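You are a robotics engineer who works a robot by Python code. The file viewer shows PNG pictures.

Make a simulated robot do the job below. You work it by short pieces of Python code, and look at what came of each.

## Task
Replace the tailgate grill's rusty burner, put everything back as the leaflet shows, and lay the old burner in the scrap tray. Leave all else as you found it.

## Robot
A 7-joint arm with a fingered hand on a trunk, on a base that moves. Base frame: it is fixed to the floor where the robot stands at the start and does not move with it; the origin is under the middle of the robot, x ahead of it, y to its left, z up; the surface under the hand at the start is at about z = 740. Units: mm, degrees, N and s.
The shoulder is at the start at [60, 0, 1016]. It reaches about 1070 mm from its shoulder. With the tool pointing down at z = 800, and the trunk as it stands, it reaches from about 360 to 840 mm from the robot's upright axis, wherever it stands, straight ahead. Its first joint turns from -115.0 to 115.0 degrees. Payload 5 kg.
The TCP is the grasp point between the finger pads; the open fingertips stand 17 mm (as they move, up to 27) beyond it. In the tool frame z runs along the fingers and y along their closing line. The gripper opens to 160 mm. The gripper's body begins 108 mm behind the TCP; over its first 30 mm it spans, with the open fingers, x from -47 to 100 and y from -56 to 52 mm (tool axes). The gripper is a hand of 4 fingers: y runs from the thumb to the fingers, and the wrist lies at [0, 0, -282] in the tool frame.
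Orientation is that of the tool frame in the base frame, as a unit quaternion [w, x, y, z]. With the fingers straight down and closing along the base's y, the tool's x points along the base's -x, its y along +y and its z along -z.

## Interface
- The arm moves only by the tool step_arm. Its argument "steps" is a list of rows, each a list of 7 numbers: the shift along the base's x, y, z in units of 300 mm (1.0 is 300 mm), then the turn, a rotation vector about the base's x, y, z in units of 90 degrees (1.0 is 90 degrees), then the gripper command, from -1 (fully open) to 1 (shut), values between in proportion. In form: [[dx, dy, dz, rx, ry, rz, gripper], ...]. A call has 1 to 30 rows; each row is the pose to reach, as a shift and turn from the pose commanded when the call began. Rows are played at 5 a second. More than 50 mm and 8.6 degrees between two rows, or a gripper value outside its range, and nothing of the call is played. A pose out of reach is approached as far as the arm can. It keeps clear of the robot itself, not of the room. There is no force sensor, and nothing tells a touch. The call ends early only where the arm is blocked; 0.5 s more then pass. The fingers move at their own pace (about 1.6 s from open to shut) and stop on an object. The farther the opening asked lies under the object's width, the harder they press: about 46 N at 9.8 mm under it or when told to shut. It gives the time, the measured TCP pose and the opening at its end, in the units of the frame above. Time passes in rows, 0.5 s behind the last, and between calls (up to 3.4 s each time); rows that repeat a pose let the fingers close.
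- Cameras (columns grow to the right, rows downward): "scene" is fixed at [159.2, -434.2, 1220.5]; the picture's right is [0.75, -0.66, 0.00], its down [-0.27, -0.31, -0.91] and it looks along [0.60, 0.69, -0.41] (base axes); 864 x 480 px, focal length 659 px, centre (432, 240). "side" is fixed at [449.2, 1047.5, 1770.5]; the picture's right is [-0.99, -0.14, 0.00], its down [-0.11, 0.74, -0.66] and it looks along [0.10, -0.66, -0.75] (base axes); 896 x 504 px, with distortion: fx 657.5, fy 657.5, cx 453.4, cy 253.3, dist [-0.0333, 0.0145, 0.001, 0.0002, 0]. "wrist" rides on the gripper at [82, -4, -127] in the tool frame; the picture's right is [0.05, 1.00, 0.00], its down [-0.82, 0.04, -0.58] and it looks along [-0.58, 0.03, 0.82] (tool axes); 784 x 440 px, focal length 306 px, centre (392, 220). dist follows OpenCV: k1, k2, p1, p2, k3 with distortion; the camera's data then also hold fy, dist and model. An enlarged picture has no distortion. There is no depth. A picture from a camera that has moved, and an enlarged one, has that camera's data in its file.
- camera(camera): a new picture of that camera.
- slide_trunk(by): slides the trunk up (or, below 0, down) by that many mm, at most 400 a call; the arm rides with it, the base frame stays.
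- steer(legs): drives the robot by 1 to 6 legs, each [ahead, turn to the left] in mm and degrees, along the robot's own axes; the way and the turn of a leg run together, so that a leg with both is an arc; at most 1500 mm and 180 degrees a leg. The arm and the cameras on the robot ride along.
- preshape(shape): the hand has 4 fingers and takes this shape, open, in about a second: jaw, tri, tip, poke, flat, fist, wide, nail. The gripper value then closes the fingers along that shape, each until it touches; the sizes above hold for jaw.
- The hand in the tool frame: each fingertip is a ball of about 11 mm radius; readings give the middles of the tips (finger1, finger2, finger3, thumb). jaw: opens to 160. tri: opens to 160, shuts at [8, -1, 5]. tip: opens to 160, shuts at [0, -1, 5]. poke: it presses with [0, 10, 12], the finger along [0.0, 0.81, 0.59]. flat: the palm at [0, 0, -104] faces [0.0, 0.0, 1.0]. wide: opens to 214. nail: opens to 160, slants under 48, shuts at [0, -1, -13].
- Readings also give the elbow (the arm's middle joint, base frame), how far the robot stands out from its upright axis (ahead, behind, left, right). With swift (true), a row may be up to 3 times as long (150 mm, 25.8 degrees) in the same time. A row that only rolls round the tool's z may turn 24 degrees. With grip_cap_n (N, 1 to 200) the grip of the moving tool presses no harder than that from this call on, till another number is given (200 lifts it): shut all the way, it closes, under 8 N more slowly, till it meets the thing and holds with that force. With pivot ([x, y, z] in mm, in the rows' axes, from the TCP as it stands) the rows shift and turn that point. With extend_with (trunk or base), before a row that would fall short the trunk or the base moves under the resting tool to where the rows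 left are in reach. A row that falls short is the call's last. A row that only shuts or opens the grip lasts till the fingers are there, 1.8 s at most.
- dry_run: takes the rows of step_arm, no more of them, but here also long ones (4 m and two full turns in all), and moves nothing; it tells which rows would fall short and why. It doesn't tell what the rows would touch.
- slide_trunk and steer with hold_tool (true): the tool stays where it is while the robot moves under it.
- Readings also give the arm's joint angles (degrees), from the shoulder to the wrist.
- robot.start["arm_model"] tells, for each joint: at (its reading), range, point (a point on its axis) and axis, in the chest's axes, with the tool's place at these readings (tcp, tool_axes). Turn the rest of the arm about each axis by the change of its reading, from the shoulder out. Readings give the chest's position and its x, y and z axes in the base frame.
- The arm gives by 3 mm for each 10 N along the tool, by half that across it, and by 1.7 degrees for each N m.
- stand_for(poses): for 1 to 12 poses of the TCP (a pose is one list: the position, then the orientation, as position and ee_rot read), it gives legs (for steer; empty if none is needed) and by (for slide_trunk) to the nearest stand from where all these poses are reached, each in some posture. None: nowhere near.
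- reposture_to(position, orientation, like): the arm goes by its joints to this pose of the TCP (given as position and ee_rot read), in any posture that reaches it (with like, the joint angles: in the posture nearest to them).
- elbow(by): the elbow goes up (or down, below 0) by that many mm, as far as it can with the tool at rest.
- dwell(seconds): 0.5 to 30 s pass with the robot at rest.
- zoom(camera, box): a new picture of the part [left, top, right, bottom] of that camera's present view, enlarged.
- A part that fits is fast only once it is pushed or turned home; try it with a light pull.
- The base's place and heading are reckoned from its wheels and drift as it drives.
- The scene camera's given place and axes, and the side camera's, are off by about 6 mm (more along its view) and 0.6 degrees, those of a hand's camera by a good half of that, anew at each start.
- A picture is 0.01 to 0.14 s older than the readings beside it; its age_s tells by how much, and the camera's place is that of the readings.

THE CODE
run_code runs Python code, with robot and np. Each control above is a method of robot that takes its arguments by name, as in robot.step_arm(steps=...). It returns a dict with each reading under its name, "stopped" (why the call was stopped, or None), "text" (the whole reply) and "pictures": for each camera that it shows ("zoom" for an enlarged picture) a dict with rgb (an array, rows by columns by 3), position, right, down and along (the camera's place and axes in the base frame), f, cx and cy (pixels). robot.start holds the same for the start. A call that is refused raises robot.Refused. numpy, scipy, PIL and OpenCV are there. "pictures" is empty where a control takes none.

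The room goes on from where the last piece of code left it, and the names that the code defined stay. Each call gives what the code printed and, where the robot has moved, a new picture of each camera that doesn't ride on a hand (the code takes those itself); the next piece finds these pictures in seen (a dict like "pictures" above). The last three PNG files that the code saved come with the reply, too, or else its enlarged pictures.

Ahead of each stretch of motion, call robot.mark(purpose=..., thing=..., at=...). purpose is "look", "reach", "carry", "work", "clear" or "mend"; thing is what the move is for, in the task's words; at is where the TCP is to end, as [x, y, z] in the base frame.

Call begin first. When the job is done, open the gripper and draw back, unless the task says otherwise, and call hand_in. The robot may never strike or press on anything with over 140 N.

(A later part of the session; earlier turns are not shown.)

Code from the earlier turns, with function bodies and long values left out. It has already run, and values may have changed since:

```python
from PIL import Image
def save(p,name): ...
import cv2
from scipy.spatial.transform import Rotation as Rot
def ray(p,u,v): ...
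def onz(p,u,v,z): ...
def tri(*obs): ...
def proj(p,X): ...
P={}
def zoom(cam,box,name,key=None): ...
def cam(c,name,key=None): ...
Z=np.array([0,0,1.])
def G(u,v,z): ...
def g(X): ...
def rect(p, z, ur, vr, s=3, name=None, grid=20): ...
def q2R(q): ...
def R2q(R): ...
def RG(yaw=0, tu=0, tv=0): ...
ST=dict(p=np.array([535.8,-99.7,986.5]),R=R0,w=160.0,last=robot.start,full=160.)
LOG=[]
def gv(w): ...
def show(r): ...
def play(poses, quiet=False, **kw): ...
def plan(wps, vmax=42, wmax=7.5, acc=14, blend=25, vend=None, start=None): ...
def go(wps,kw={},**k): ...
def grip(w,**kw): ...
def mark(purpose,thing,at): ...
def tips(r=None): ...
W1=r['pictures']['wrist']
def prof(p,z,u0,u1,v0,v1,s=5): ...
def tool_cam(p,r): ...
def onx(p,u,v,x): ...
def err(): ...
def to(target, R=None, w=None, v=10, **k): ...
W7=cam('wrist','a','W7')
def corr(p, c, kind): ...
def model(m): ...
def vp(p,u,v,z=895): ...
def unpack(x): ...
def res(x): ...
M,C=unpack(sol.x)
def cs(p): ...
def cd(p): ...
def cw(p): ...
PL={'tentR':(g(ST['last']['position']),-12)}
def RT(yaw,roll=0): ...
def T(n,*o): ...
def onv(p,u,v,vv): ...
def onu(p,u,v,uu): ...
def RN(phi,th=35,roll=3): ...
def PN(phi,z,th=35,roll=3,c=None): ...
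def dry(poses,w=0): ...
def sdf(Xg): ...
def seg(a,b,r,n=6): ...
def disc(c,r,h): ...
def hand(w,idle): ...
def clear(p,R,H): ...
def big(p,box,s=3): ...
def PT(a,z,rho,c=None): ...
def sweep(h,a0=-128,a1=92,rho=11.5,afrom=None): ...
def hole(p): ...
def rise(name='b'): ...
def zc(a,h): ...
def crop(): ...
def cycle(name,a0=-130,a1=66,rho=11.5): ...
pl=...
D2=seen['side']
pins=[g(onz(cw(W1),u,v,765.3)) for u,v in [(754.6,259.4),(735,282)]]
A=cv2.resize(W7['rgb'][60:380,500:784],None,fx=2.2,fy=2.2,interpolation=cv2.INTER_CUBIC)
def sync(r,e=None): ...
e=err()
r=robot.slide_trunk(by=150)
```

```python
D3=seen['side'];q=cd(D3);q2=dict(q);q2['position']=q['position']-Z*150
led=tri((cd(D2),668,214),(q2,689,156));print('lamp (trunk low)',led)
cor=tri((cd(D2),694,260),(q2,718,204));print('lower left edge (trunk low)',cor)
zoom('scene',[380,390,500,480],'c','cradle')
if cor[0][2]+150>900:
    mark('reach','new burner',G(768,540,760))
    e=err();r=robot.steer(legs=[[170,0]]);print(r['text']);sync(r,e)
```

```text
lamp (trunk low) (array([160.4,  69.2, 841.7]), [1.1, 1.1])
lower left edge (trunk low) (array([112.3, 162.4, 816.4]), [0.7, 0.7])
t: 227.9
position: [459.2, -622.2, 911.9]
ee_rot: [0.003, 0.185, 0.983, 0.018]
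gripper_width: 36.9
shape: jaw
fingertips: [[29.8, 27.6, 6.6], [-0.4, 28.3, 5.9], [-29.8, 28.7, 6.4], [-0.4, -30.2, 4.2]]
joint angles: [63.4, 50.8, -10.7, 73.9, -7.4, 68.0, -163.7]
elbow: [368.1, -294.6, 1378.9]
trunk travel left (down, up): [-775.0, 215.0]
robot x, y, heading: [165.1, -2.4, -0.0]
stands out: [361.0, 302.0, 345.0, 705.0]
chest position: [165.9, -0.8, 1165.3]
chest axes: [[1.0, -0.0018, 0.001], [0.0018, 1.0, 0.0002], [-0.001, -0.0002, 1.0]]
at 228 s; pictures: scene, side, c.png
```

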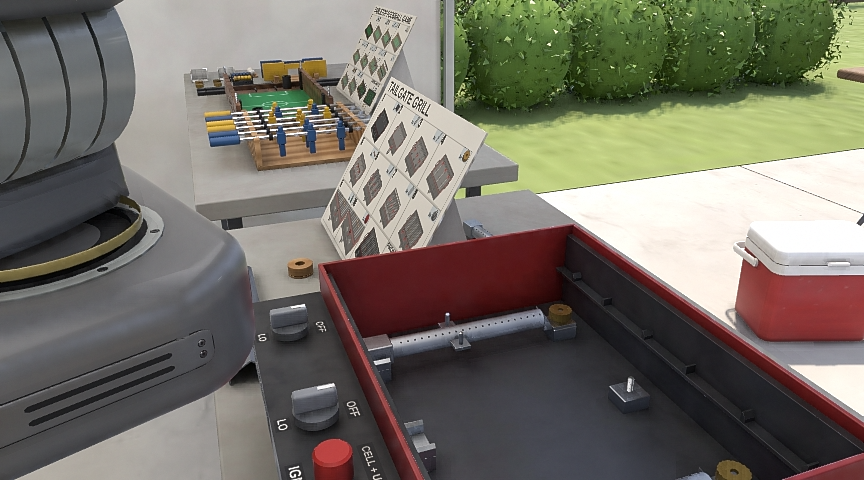

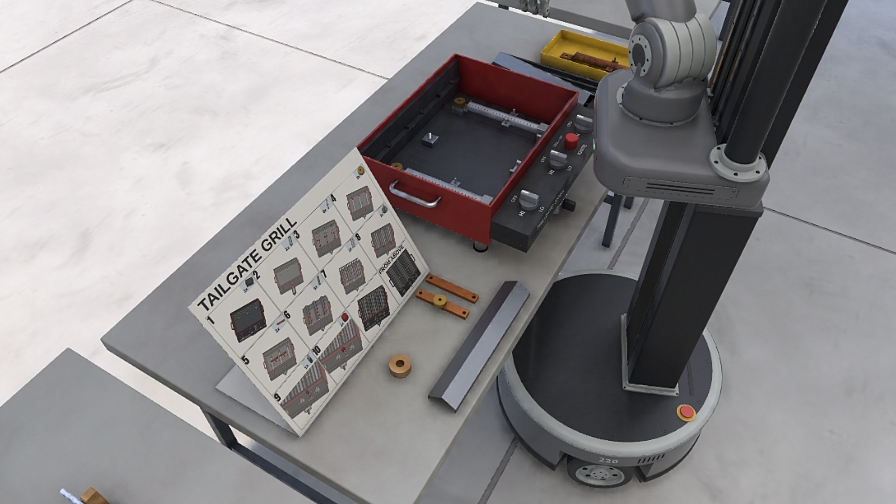

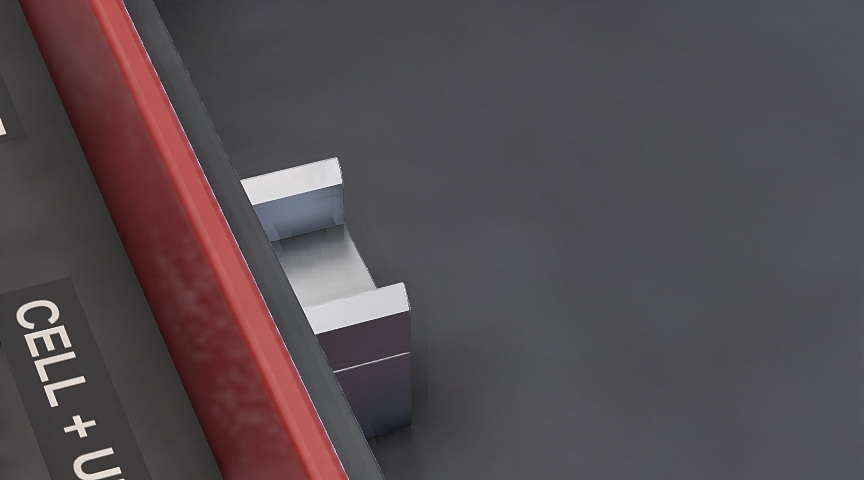

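```python
wps=[(G(690,-200,960),RT(-12,2),38),(G(790,330,955),RT(-75,2),38),(G(778,535,900),RT(-84,2),38),(G(772,538,820),None,38,22)]
rr=dry([(a[0],a[1] or RT(-84,2)) for a in wps]+[(G(768,540,760),RT(-84,2))])
if rr.get('every row is in reach') is not None or 'every row' in rr['text']:
    pl=plan(wps,vmax=46,blend=60);print(len(pl));r=play(pl);print(tips(),r['elbow'],r['chest position'])
    W18=cam('wrist','a','W18')
    rect(cw(W18),755,(660,900),(380,720),3,'b',10)
```

```text
every row is in reach
fingertips at the last pose, as now bent (base frame): [[947.0, 246.0, 756.0], [939.0, 217.0, 757.0], [931.0, 188.0, 757.0], [883.0, 233.0, 757.0]]
27
t 234.2 uvz [770.4 538.9 821.7] err [-1.6  0.9  1.7] rot err [-0.1  0.   0. ] w 38.1 stop None
   joints [-29.4, 66.8, -22.2, 59.7, 5.7, 65.3, 4.6] tips [[29.9, 29.2, 6.6], [-0.2, 29.2, 5.0], [-30.6, 28.3, 6.2], [0.4, -31.0, 3.5]]
[[796.5 571.8 816.1]
 [799.6 541.8 817.7]
 [801.9 511.5 816.5]
 [739.6 536.1 817.1]] [556.4, 163.9, 1286.2] [167.7, 0.1, 1165.6]
at 234 s; pictures: scene, side, a.png, b.png
```

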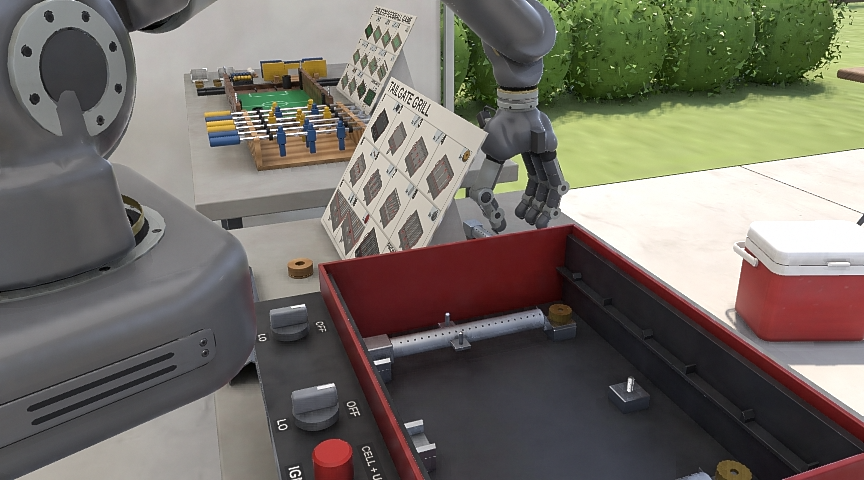

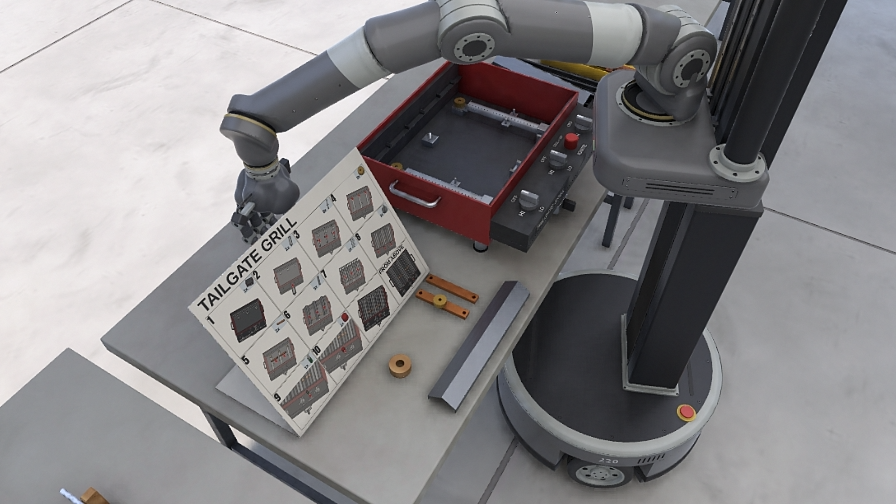

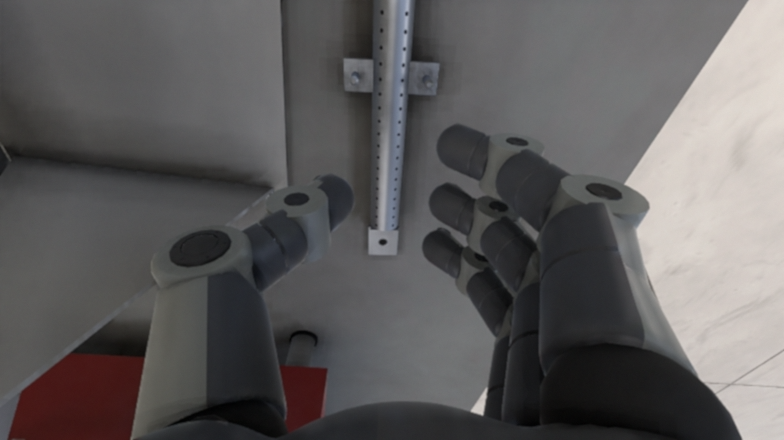

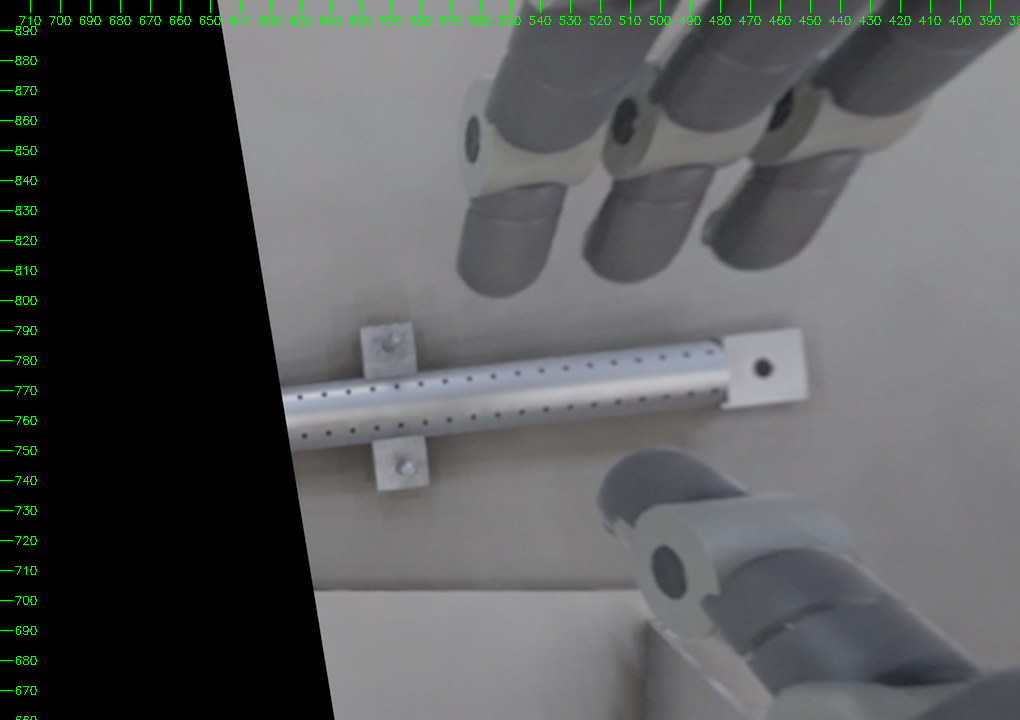

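```python
r=to(G(771,535,759.5),v=16);print(tips())
r=play([(ST['p'],ST['R'],5)],grip_cap_n=35);print(tips())
PL['new_from']=g(r['position']);cam('wrist','a')
mark('carry','new burner',G(602.6,113.8,828))
r=go([(ST['p']+Z*25,None,None,8)]);print(tips())
W19=cam('wrist','b','W19');r19=r
```

```text
t 235.7 uvz [772.  535.9 760.9] err [-0.7  1.9  3.1] rot err [-0.1  0.   0. ] w 38.1 stop None
   joints [-28.0, 72.9, -20.7, 57.0, 7.5, 60.9, 5.8] tips [[29.9, 29.2, 6.6], [-0.2, 29.2, 5.0], [-30.6, 28.3, 6.2], [0.4, -31.0, 3.5]]
[[798.1 568.7 755.3]
 [801.2 538.8 756.9]
 [803.5 508.5 755.7]
 [741.2 533.1 756.3]]
t 236.8 uvz [772.  535.6 758.5] err [-0.6  1.6  0.7] rot err [-0.1  0.   0.2] w 21.3 stop None
   joints [-28.0, 72.9, -20.7, 57.0, 7.5, 60.8, 5.8] tips [[30.5, 18.1, 4.9], [0.1, 18.2, 5.6], [-30.3, 17.6, 4.7], [-0.4, -20.2, 2.2]]
[[786.9 567.9 754.2]
 [790.3 537.7 753.5]
 [792.9 507.4 754.4]
 [752.  533.  755.6]]
t 238.1 uvz [771.7 537.3 782.9] err [-0.9  3.3  0.1] rot err [-0.2  0.1  0.2] w 20.8 stop None
   joints [-29.1, 70.5, -22.3, 58.3, 7.7, 62.8, 4.8] tips [[30.5, 18.1, 4.9], [0.1, 18.2, 5.6], [-30.6, 18.3, 5.8], [-0.4, -20.2, 2.2]]
[[786.6 569.6 778.5]
 [790.  539.4 777.9]
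 [793.4 508.9 777.8]
 [751.8 534.8 780. ]]
at 238 s; pictures: scene, side, a.png, b.png
```

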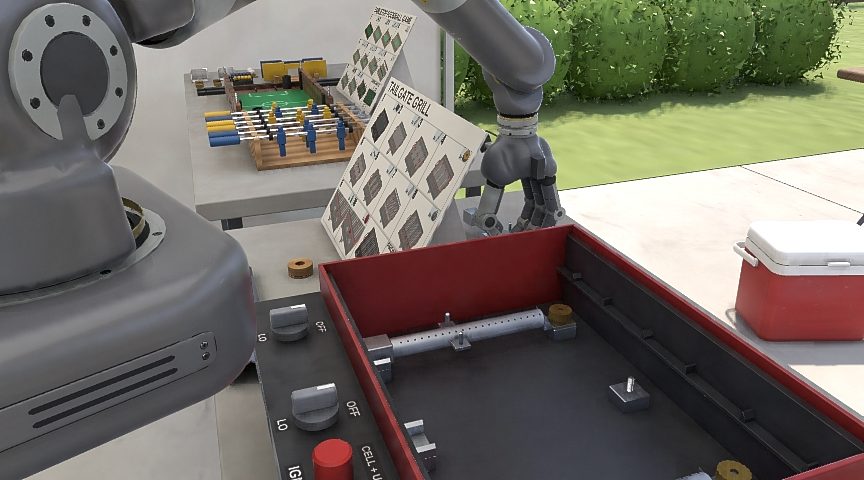

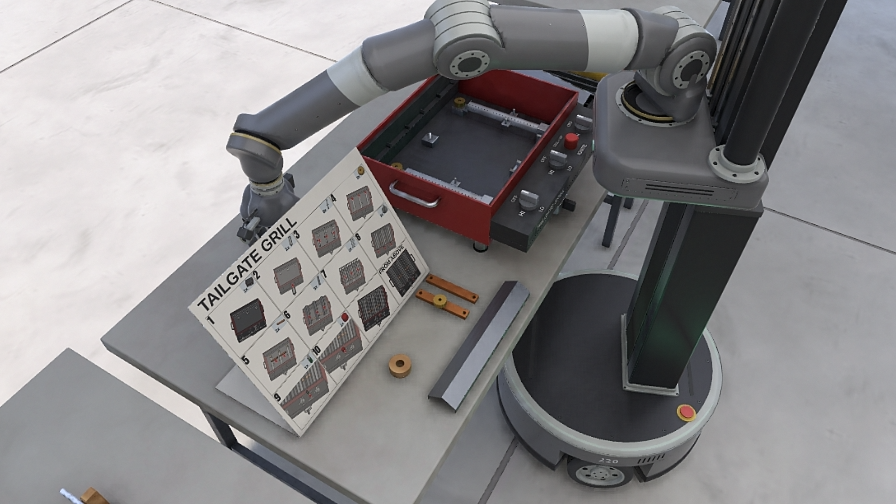

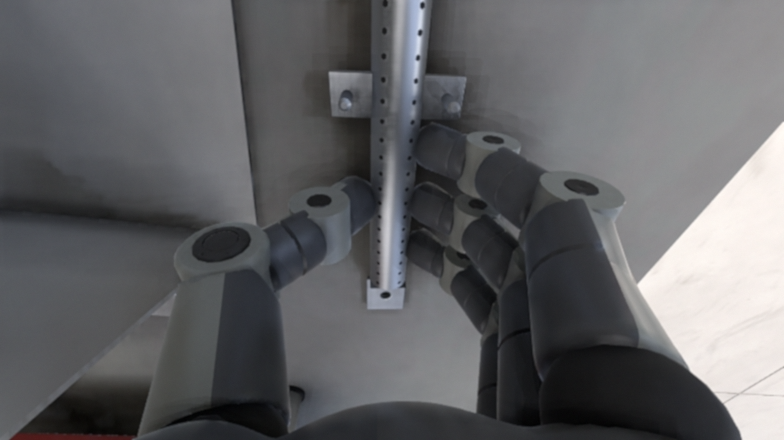

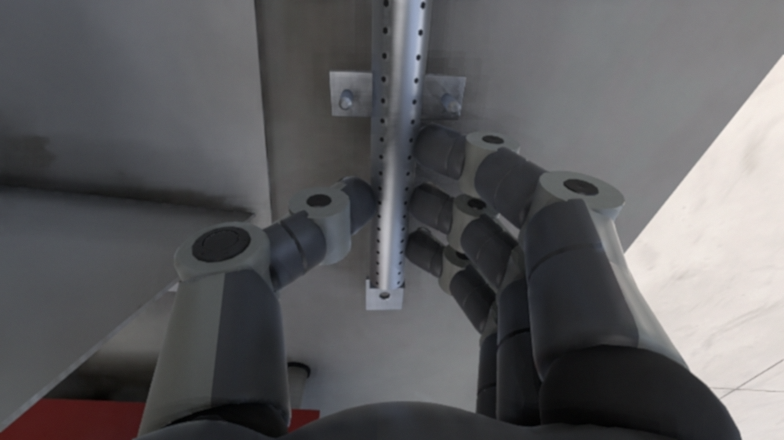

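```python
wps=[(G(788,530,945),None,None,30),(G(785,260,950),None,None,42),(G(758,175,945),RT(0,2),None,42)]
pl=plan(wps,blend=45,acc=11);print(len(pl));r=play(pl);print(tips())
e=err();r=robot.steer(legs=[[-168,0]]);print(r['robot x, y, heading'],r['chest axes'],r['stopped']);sync(r,e);show(r)
W20=cam('wrist','a','W20')
zoom('scene',[380,200,740,480],'b')
```

```text
26
t 243.7 uvz [756.9 176.1 947.5] err [-1.1  1.1  2.5] rot err [ 0.2 -0.   0.1] w 19.8 stop None
   joints [8.7, 32.2, -5.0, 101.5, -7.6, 53.9, -100.5] tips [[30.2, 16.8, 6.9], [0.1, 18.2, 5.6], [-29.3, 18.1, 4.8], [-0.6, -19.3, 2.5]]
[[726.7 193.1 941.2]
 [756.8 194.5 942.6]
 [786.2 194.4 943.4]
 [757.5 156.9 944.3]]
[-6.3, 1.0, -0.5] [[1.0, -0.0073, 0.0003], [0.0073, 1.0, -0.0001], [-0.0003, 0.0001, 1.0]] None
t 245.4 uvz [597.3 110.1 948.5] err [-1.1  1.1  2.5] rot err [ 0.   0.3 -0.5] w 19.8 stop None
   joints [8.5, 32.4, -5.1, 101.1, -7.9, 54.6, -100.3] tips [[30.2, 16.8, 6.9], [0.1, 18.2, 5.6], [-29.3, 18.1, 4.8], [-0.6, -19.3, 2.5]]
at 245 s; pictures: scene, side, a.png, b.png
```

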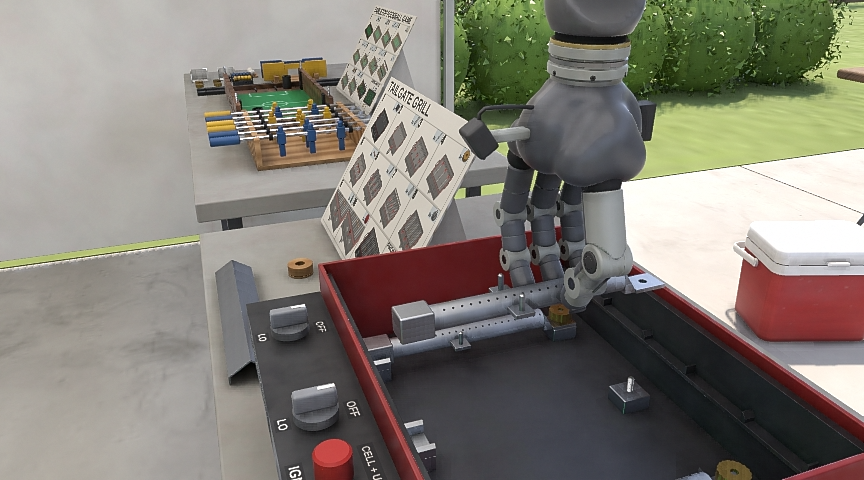

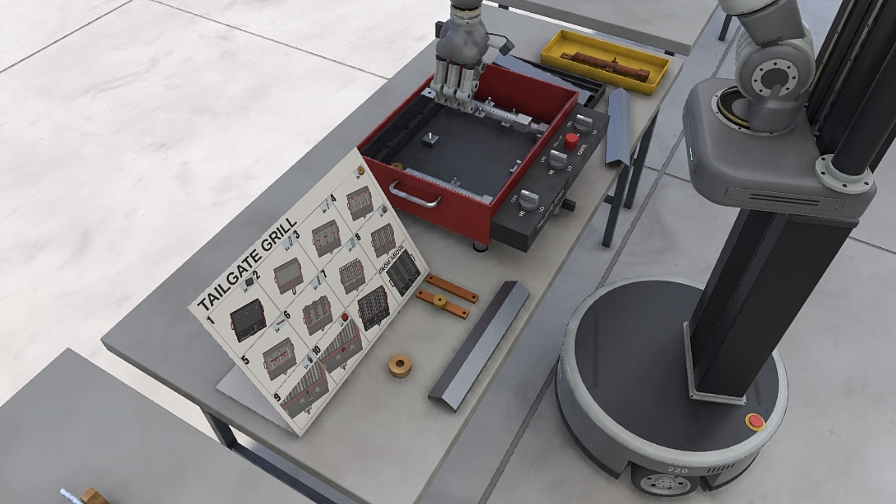

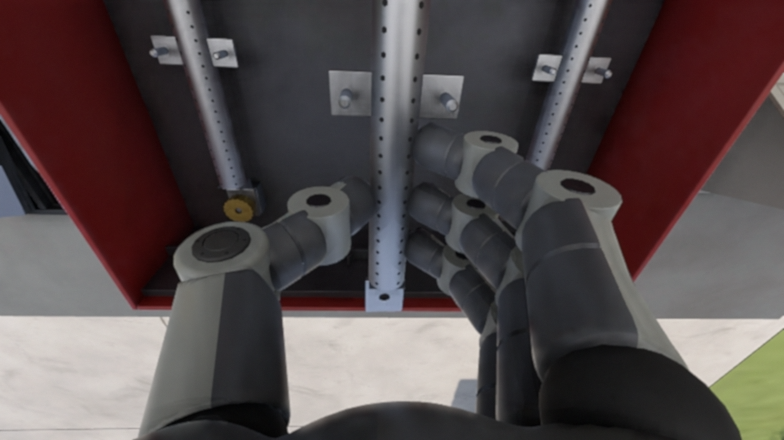

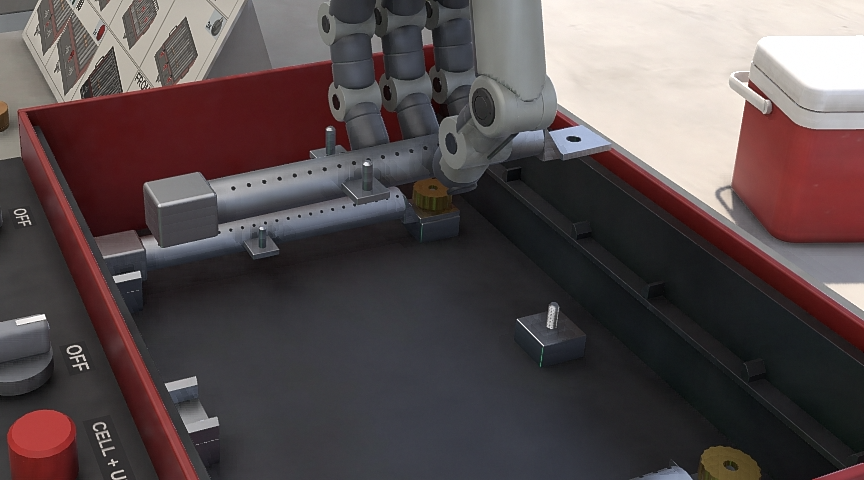

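```python
ST['R']=Rot.from_rotvec(Z*np.radians(-0.45))*ST['R']
zoom('scene',[380,255,680,365],'a','s13')
zoom('side',[410,70,560,155],'b','d9')
rect(cw(W20),833.8,(500,720),(-80,310),2.5,'c',10)
```

```text
at 245 s; pictures: a.png, b.png, c.png
```

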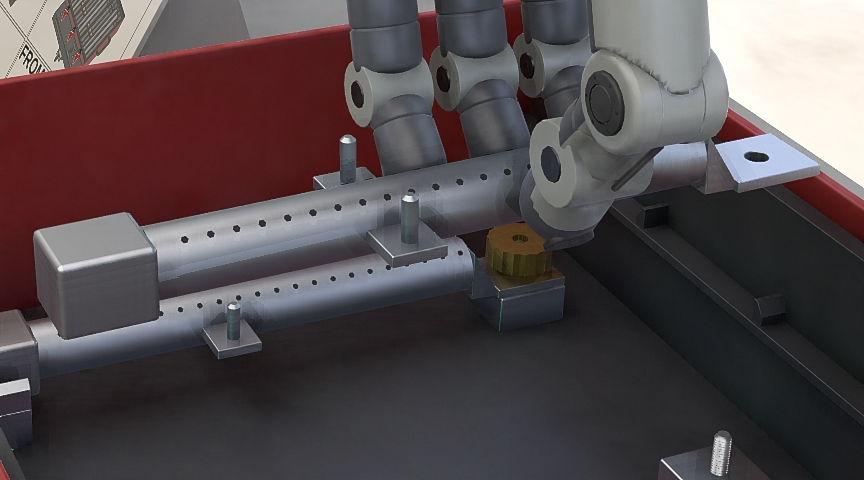

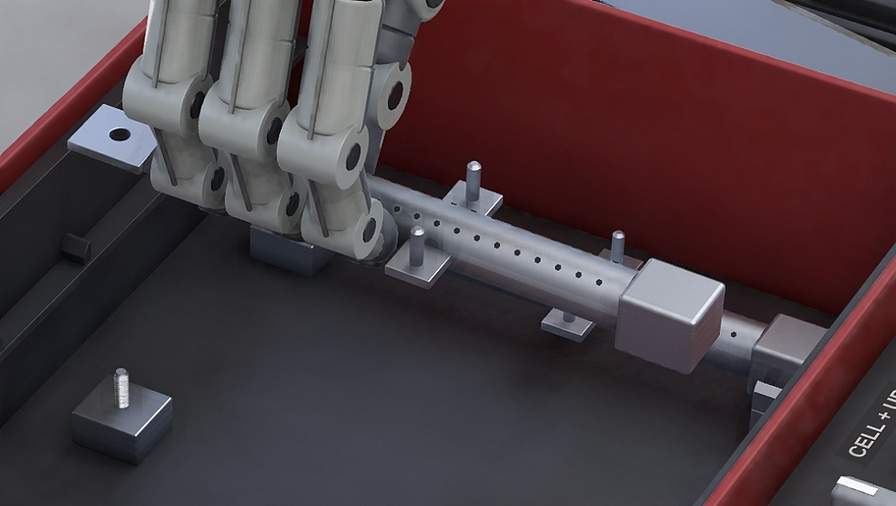

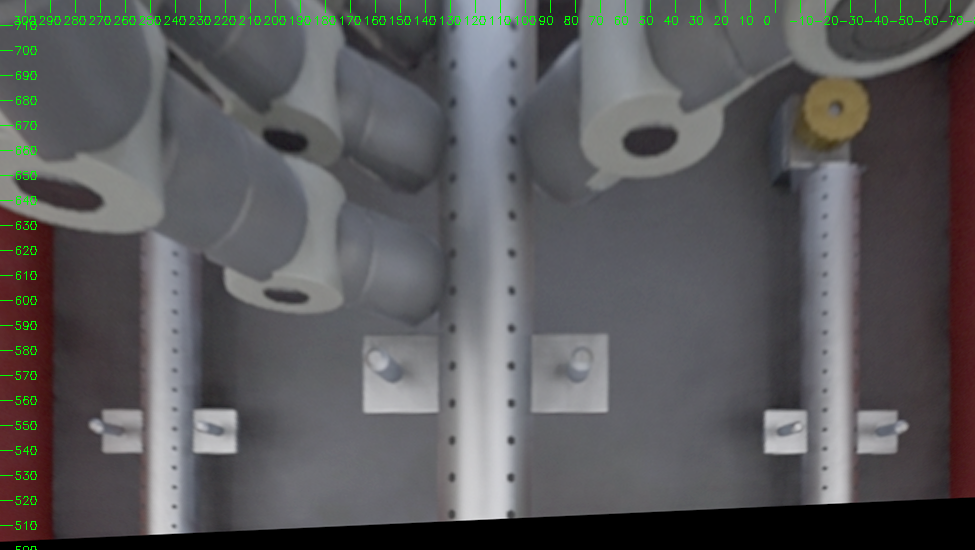

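```python
s13=cs(P['s13']);d9=cd(P['d9'])
hole_=T('tab hole',(s13,756,157),(d9,119,135))
pl_=T('pin L',(s13,347,138),(d9,417,230));pr_=T('pin R',(s13,410,197),(d9,474,165))
stud=T('stud top',(s13,722,434),(d9,121,371))
bfr=T('block top FR',(s13,58,268),(d9,725,284));bfl=T('block top FL',(s13,34,231),(d9,694,328));bbl=T('block top BL',(s13,128,211),(d9,618,301))
mid=(pl_+pr_)/2
print('mid',mid,'axis',hole_-mid,'yaw',np.degrees(np.arctan2(*(hole_-mid)[[1,0]])),'pitch (0 = -20.3)',(hole_-mid)[2],'roll',np.degrees(np.arctan2((pl_-pr_)[2],(pl_-pr_)[1])))
print('TCP',g(ST['last']['position']))
```

```text
tab hole [681.3 113.1 931.1] [0.2, 0.2]
pin L [545.9 135.6 951.6] [0.3, 0.3]
pin R [545.7  93.3 952.8] [0.2, 0.2]
stud top [683.7 113.7 822.4] [0.3, 0.3]
block top FR [442.6 102.8 945.3] [0.1, 0.1]
block top FL [442.8 127.8 943.4] [0.3, 0.3]
block top BL [471.6 128.  944.2] [0.2, 0.2]
mid [545.8 114.5 952.2] axis [135.5  -1.3 -21. ] yaw -0.5547968438371421 pitch (0 = -20.3) -21.026195638966442 roll -1.6369573288431198
TCP [597.3 110.1 948.5]
at 245 s; pictures: none, as the robot has not moved
```

```python
r=go([(G(600.5,109.5,900)-err(),RT(0.05,3.5),None,25),(G(599.7,109.5,847)-err(),None,None,14)],acc=9);print(tips())
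zoom('scene',[570,335,690,425],'a','s14')
zoom('side',[405,100,555,185],'b','d10')
zoom('scene',[385,370,545,470],'c','s15')
```

```text
t 247.9 uvz [599.5 110.8 846.8] err [-1.3  2.4  2.3] rot err [-0.   0.1 -0.1] w 18.7 stop None
   joints [11.5, 42.5, -2.1, 101.6, -2.4, 41.5, -99.7] tips [[30.1, 16.6, 5.0], [-0.1, 16.9, 5.4], [-29.3, 18.1, 4.8], [-0.2, -20.9, 2.2]]
[[569.4 127.7 842.9]
 [599.6 128.  842.4]
 [628.8 129.1 843.1]
 [599.7  90.1 843.3]]
at 248 s; pictures: scene, side, a.png, b.png, c.png
```

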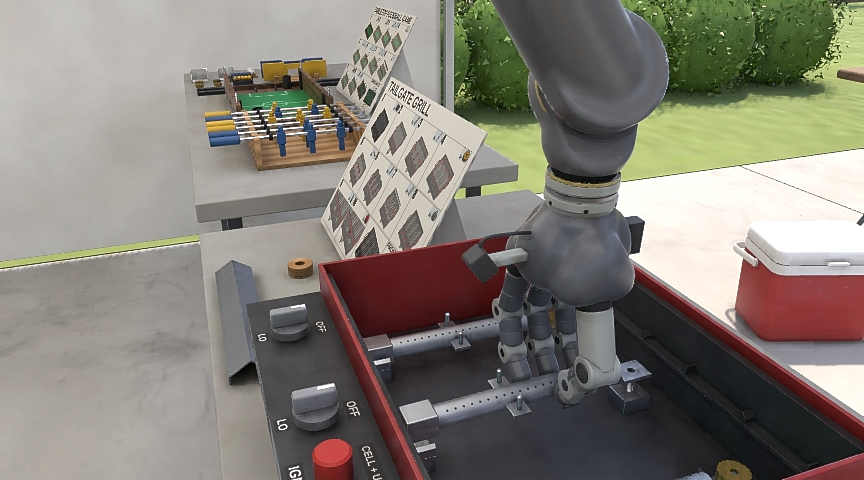

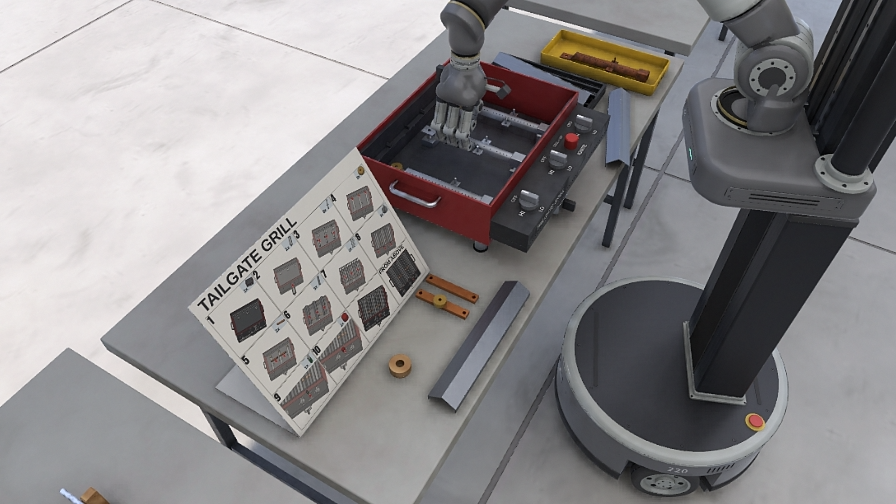

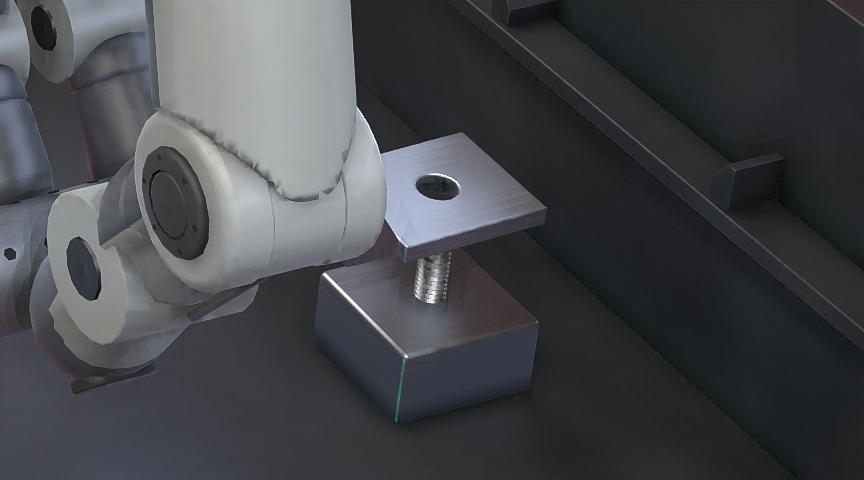

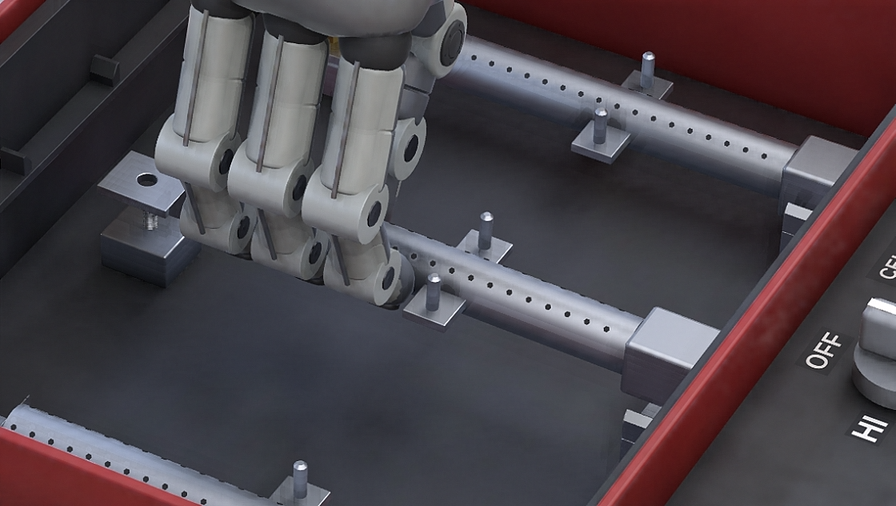

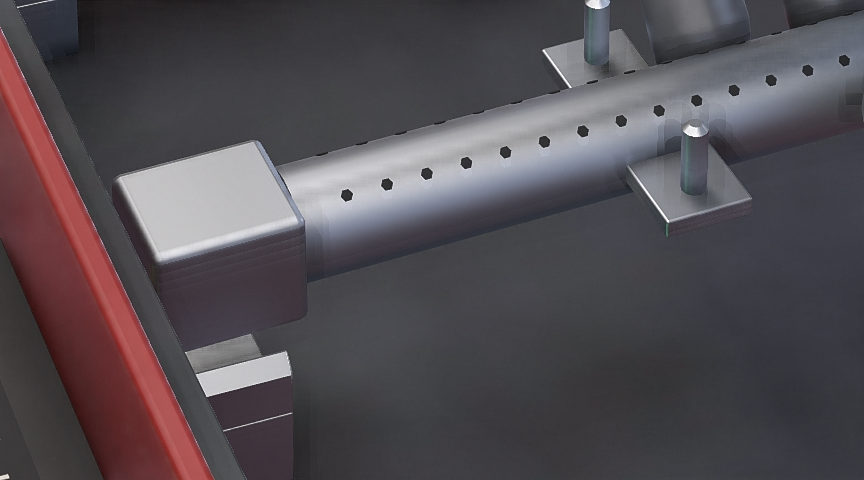

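```python
s14=cs(P['s14']);d10=cd(P['d10']);s15=cs(P['s15'])
hole_=T('tab hole',(s14,438,187),(d10,147,180))
pl_=T('pin L',(s15,597,1),(d10,434,278));pr_=T('pin R',(s15,695,126),(d10,486,216))
print('stud foot',g(onz(s14,431,293,809.5)))
T('block top BL',(s15,257,141),(d10,626,344));T('block top BR',(s15,305,221),(d10,655,307))
mid=(pl_+pr_)/2
print('mid',mid,'yaw',np.degrees(np.arctan2(*(hole_-mid)[[1,0]])),'dz',(hole_-mid)[2])
rp=T('right burner pin',(cs(P['s14']),0,0),(d10,601,112)) if 0 else print('right burner pins',g(onz(d10,601,112,833.8)),g(onz(d10,649,56,833.8)),'left',g(onz(d10,301,465,833.8)))
```

```text
tab hole [684.  115.2 829.8] [0.0, 0.0]
pin L [548.3 135.  850. ] [0.1, 0.1]
pin R [548.7  93.2 849.7] [0.2, 0.2]
stud foot [682.  110.6 809.5]
block top BL [473.9 125.7 842.8] [0.1, 0.1]
block top BR [474.3 101.2 842.4] [0.1, 0.1]
mid [548.5 114.1 849.9] yaw 0.4805525074864414 dz -20.038788987268504
right burner pins [548.7  -4.4 833.8] [548.4 -46.4 833.8] left [549.5 232.1 833.8]
at 248 s; pictures: none, as the robot has not moved
```

```python
p0=ST['p'].copy()
r=go([(p0+G(-0.2,-1.0,-3),RT(-0.4,3.4),None,3),(p0+G(-0.2,-1.0,-17.5),None,None,4)],acc=4,blend=2);print(tips())
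zoom('scene',[570,335,690,425],'a','s14')
zoom('side',[405,100,555,185],'b','d10')
zoom('scene',[385,370,545,470],'c','s15')
```

```text
t 249.3 uvz [600.2 108.2 830.9] err [-0.4  0.8  3.9] rot err [0.2 0.5 0. ] w 18.6 stop None
   joints [12.1, 44.6, -1.8, 100.9, -1.8, 40.5, -99.4] tips [[30.1, 16.6, 5.0], [-0.1, 16.9, 5.4], [-30.7, 18.4, 5.9], [-0.2, -20.9, 2.2]]
[[570.2 125.3 827.2]
 [600.4 125.4 826.6]
 [631.  126.7 825.9]
 [600.2  87.4 827.4]]
at 249 s; pictures: scene, side, a.png, b.png, c.png
```

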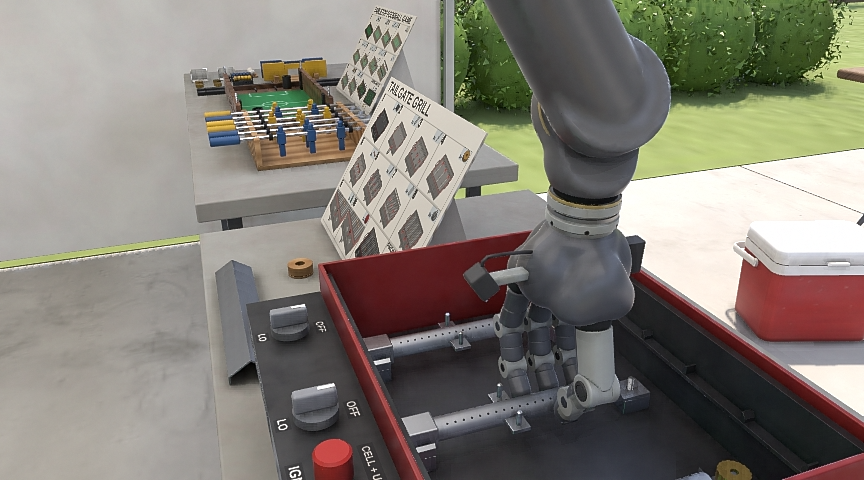

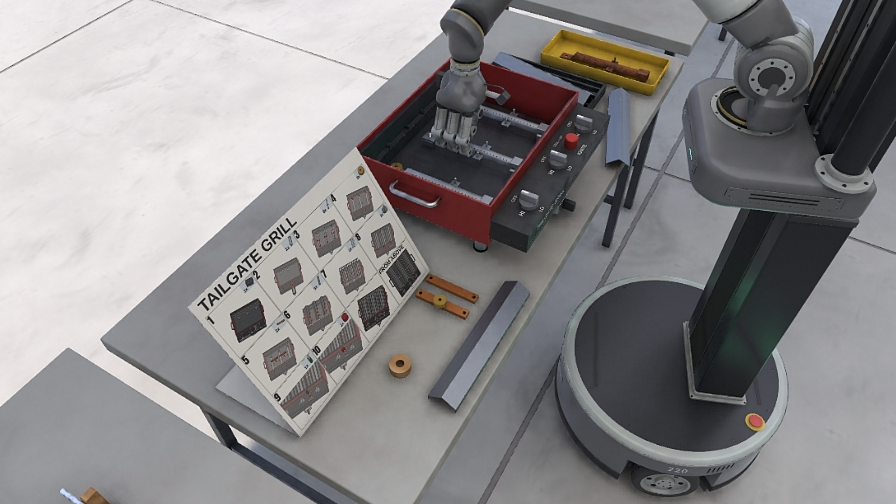

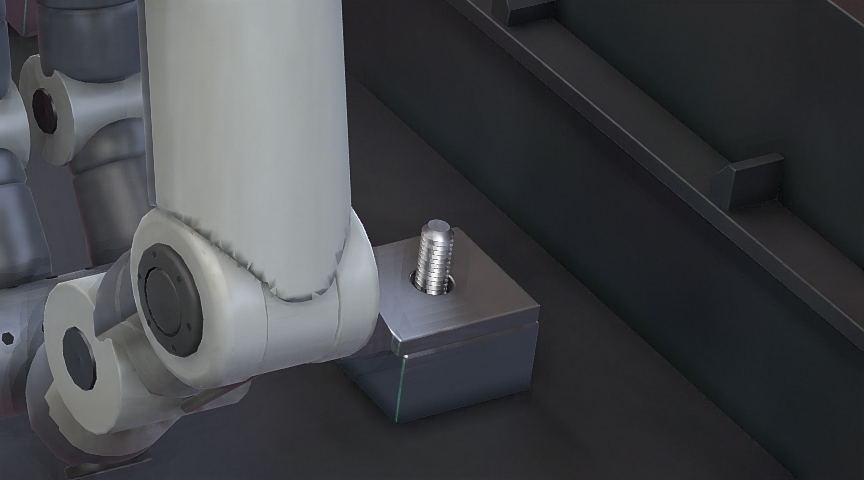

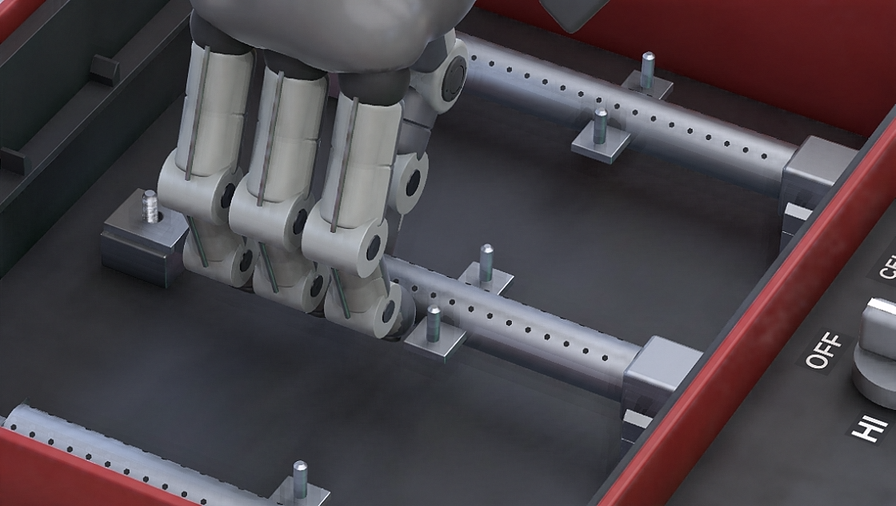

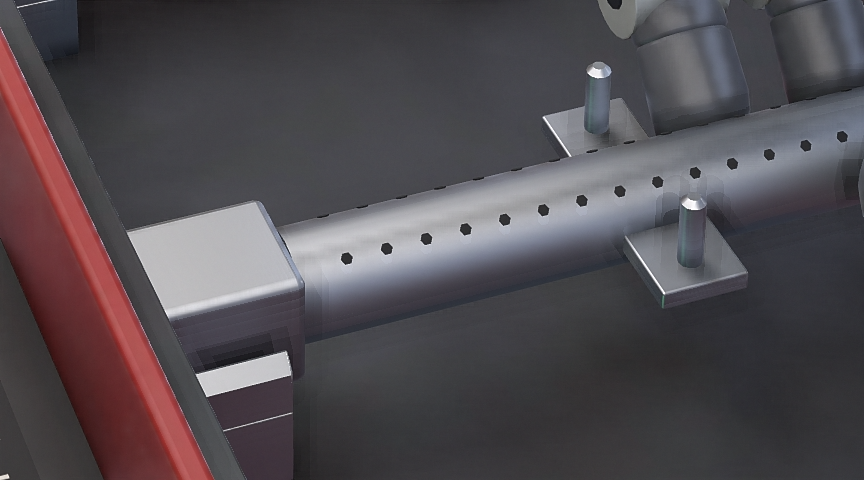

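```python
OFF=G(1,4.5,0)
_play=play
def fix(r):
    if not r.get('_fixed'):
        r['position']=list(np.array(r['position'],float)+OFF);r['_fixed']=True
    return r
def play(poses,quiet=False,**kw):
    r=None
    for i in range(0,len(poses),30):
        ch=poses[i:i+30]
        rows=[[*map(float,(p-ST['p'])/300),*map(float,(R*ST['R'].inv()).as_rotvec(degrees=True)/90),gv(w)] for p,R,w in ch]
        r=fix(robot.step_arm(steps=rows,**kw))
        ST['p'],ST['R'],ST['w']=ch[-1]; ST['last']=r; LOG.append(r)
        if r['stopped']:
            print('STOPPED',r['text']); show(r)
            ST['p']=np.array(r['position'],float);ST['R']=q2R(r['ee_rot'])
            raise RuntimeError('stopped')
    if not quiet: show(r)
    return r
def cw(p):
    q=corr(p,C['w'],'w');q['position']=q['position']+OFF;return q
def preshape(s):
    r=fix(robot.preshape(shape=s));ST['w']=160;ST['last']=r;return r
ST['p']=ST['p']+OFF;fix(ST['last'])
mark('clear','new burner',G(601,113,930))
grip(36,quiet=True)
W21=cam('wrist','a','W21')
rect(cw(W21),833.8,(500,720),(-80,310),2.5,'c',10)
zoom('scene',[390,330,670,480],'b','s16')
```

```text
at 251 s; pictures: scene, side, a.png, c.png, b.png
```

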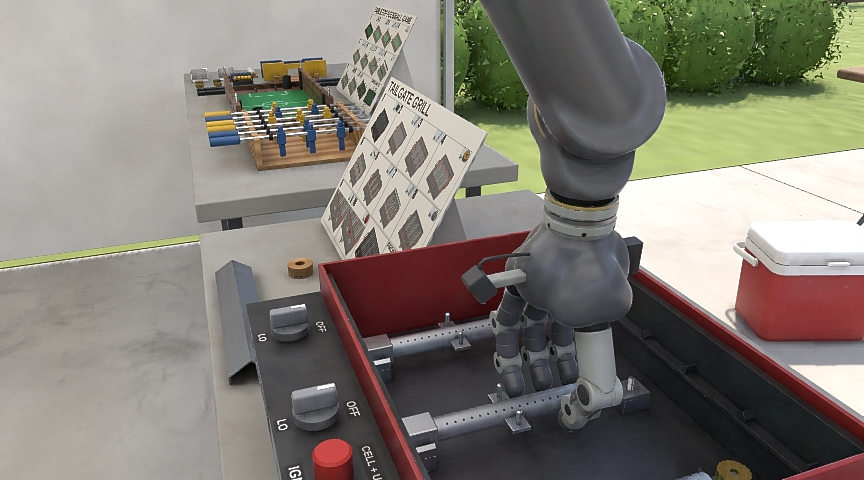

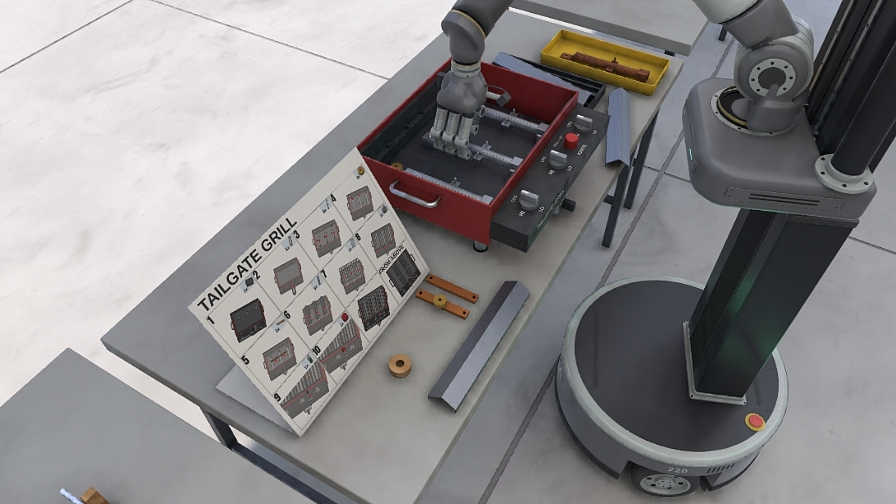

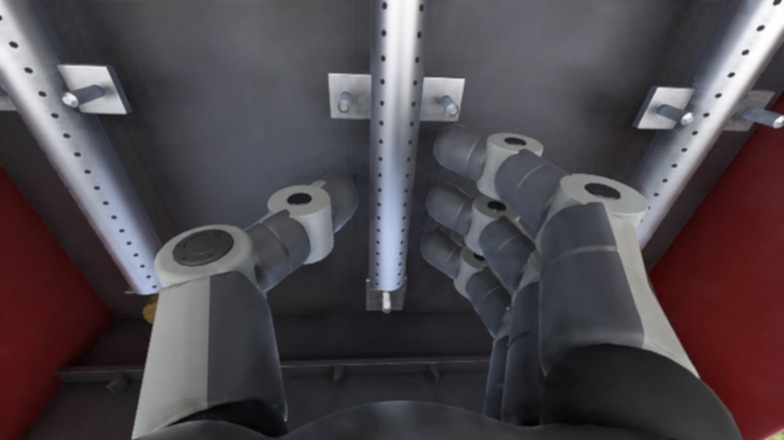

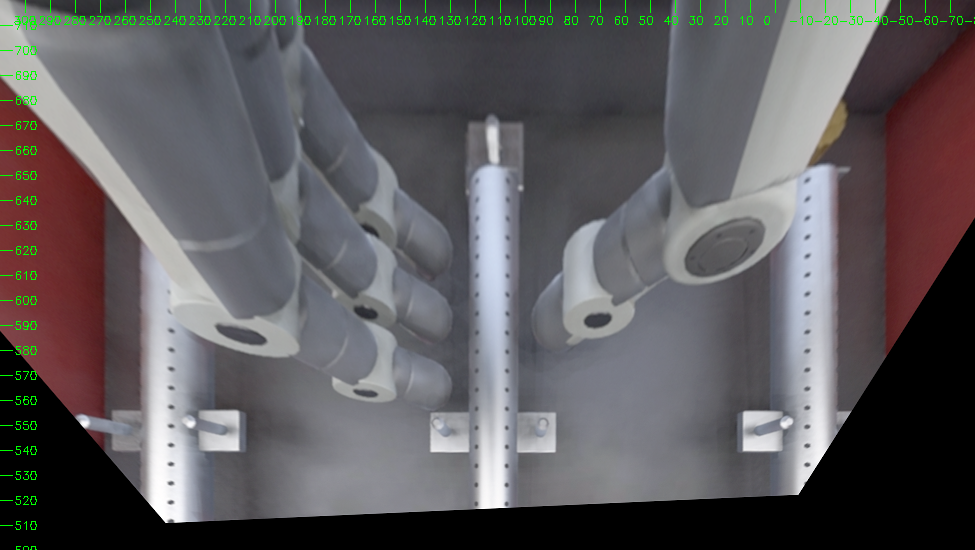

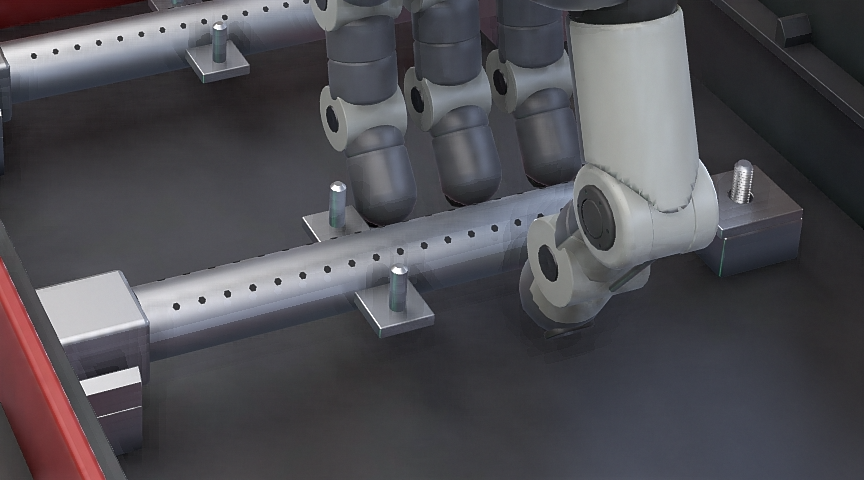

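```python
d=G(-1.3,-0.8,0);OFF=OFF+d;ST['p']=ST['p']+d;ST['last']['position']=list(np.array(ST['last']['position'])+d)
mark('reach','thumb nut',PN(14,755.5,8,c=(442,475.3))[0])
pa,Ra=PN(14,778,8,c=(442,475.3))
r=go([(G(600,113,935),None,45),(G(470,400,945),RN(10,6),100),(pa+Z*110,Ra,150)],blend=45)
preshape('tip')
pl=plan([(pa,None,36,11)],acc=6)
pl=[(p,R,max(36,160-(i+1)*18)) for i,(p,R,w) in enumerate(pl)];print(len(pl))
r=play(pl);print(tips())
zw=zoom('wrist',[300,120,480,240],'a')
```

```text
t 254.0 uvz [440.5 479.8 895.2] err [-0.4  2.9  2.4] rot err [-0.   0.3  0.1] w 143.5 stop None
   joints [-30.5, 38.7, -1.3, 100.1, -12.4, 38.6, -61.7] tips [[29.7, 85.0, 6.8], [-0.5, 84.8, 5.7], [-29.8, 85.4, 6.2], [0.1, -87.1, 4.7]]
12
t 257.9 uvz [439.1 479.7 784.5] err [-1.8  2.9  1.7] rot err [-0.   0.3  0.1] w 34.7 stop None
   joints [-30.4, 50.8, -0.9, 98.4, -10.3, 26.5, -57.0] tips [[29.7, 124.4, -14.2], [0.9, 26.9, 5.9], [-30.0, 124.6, -14.4], [-0.2, -29.4, 4.2]]
[[377.8 591.7 801.1]
 [432.2 506.  779.9]
 [435.1 606.2 809.3]
 [447.1 451.7 778.8]]
at 258 s; pictures: scene, side, a.png
```

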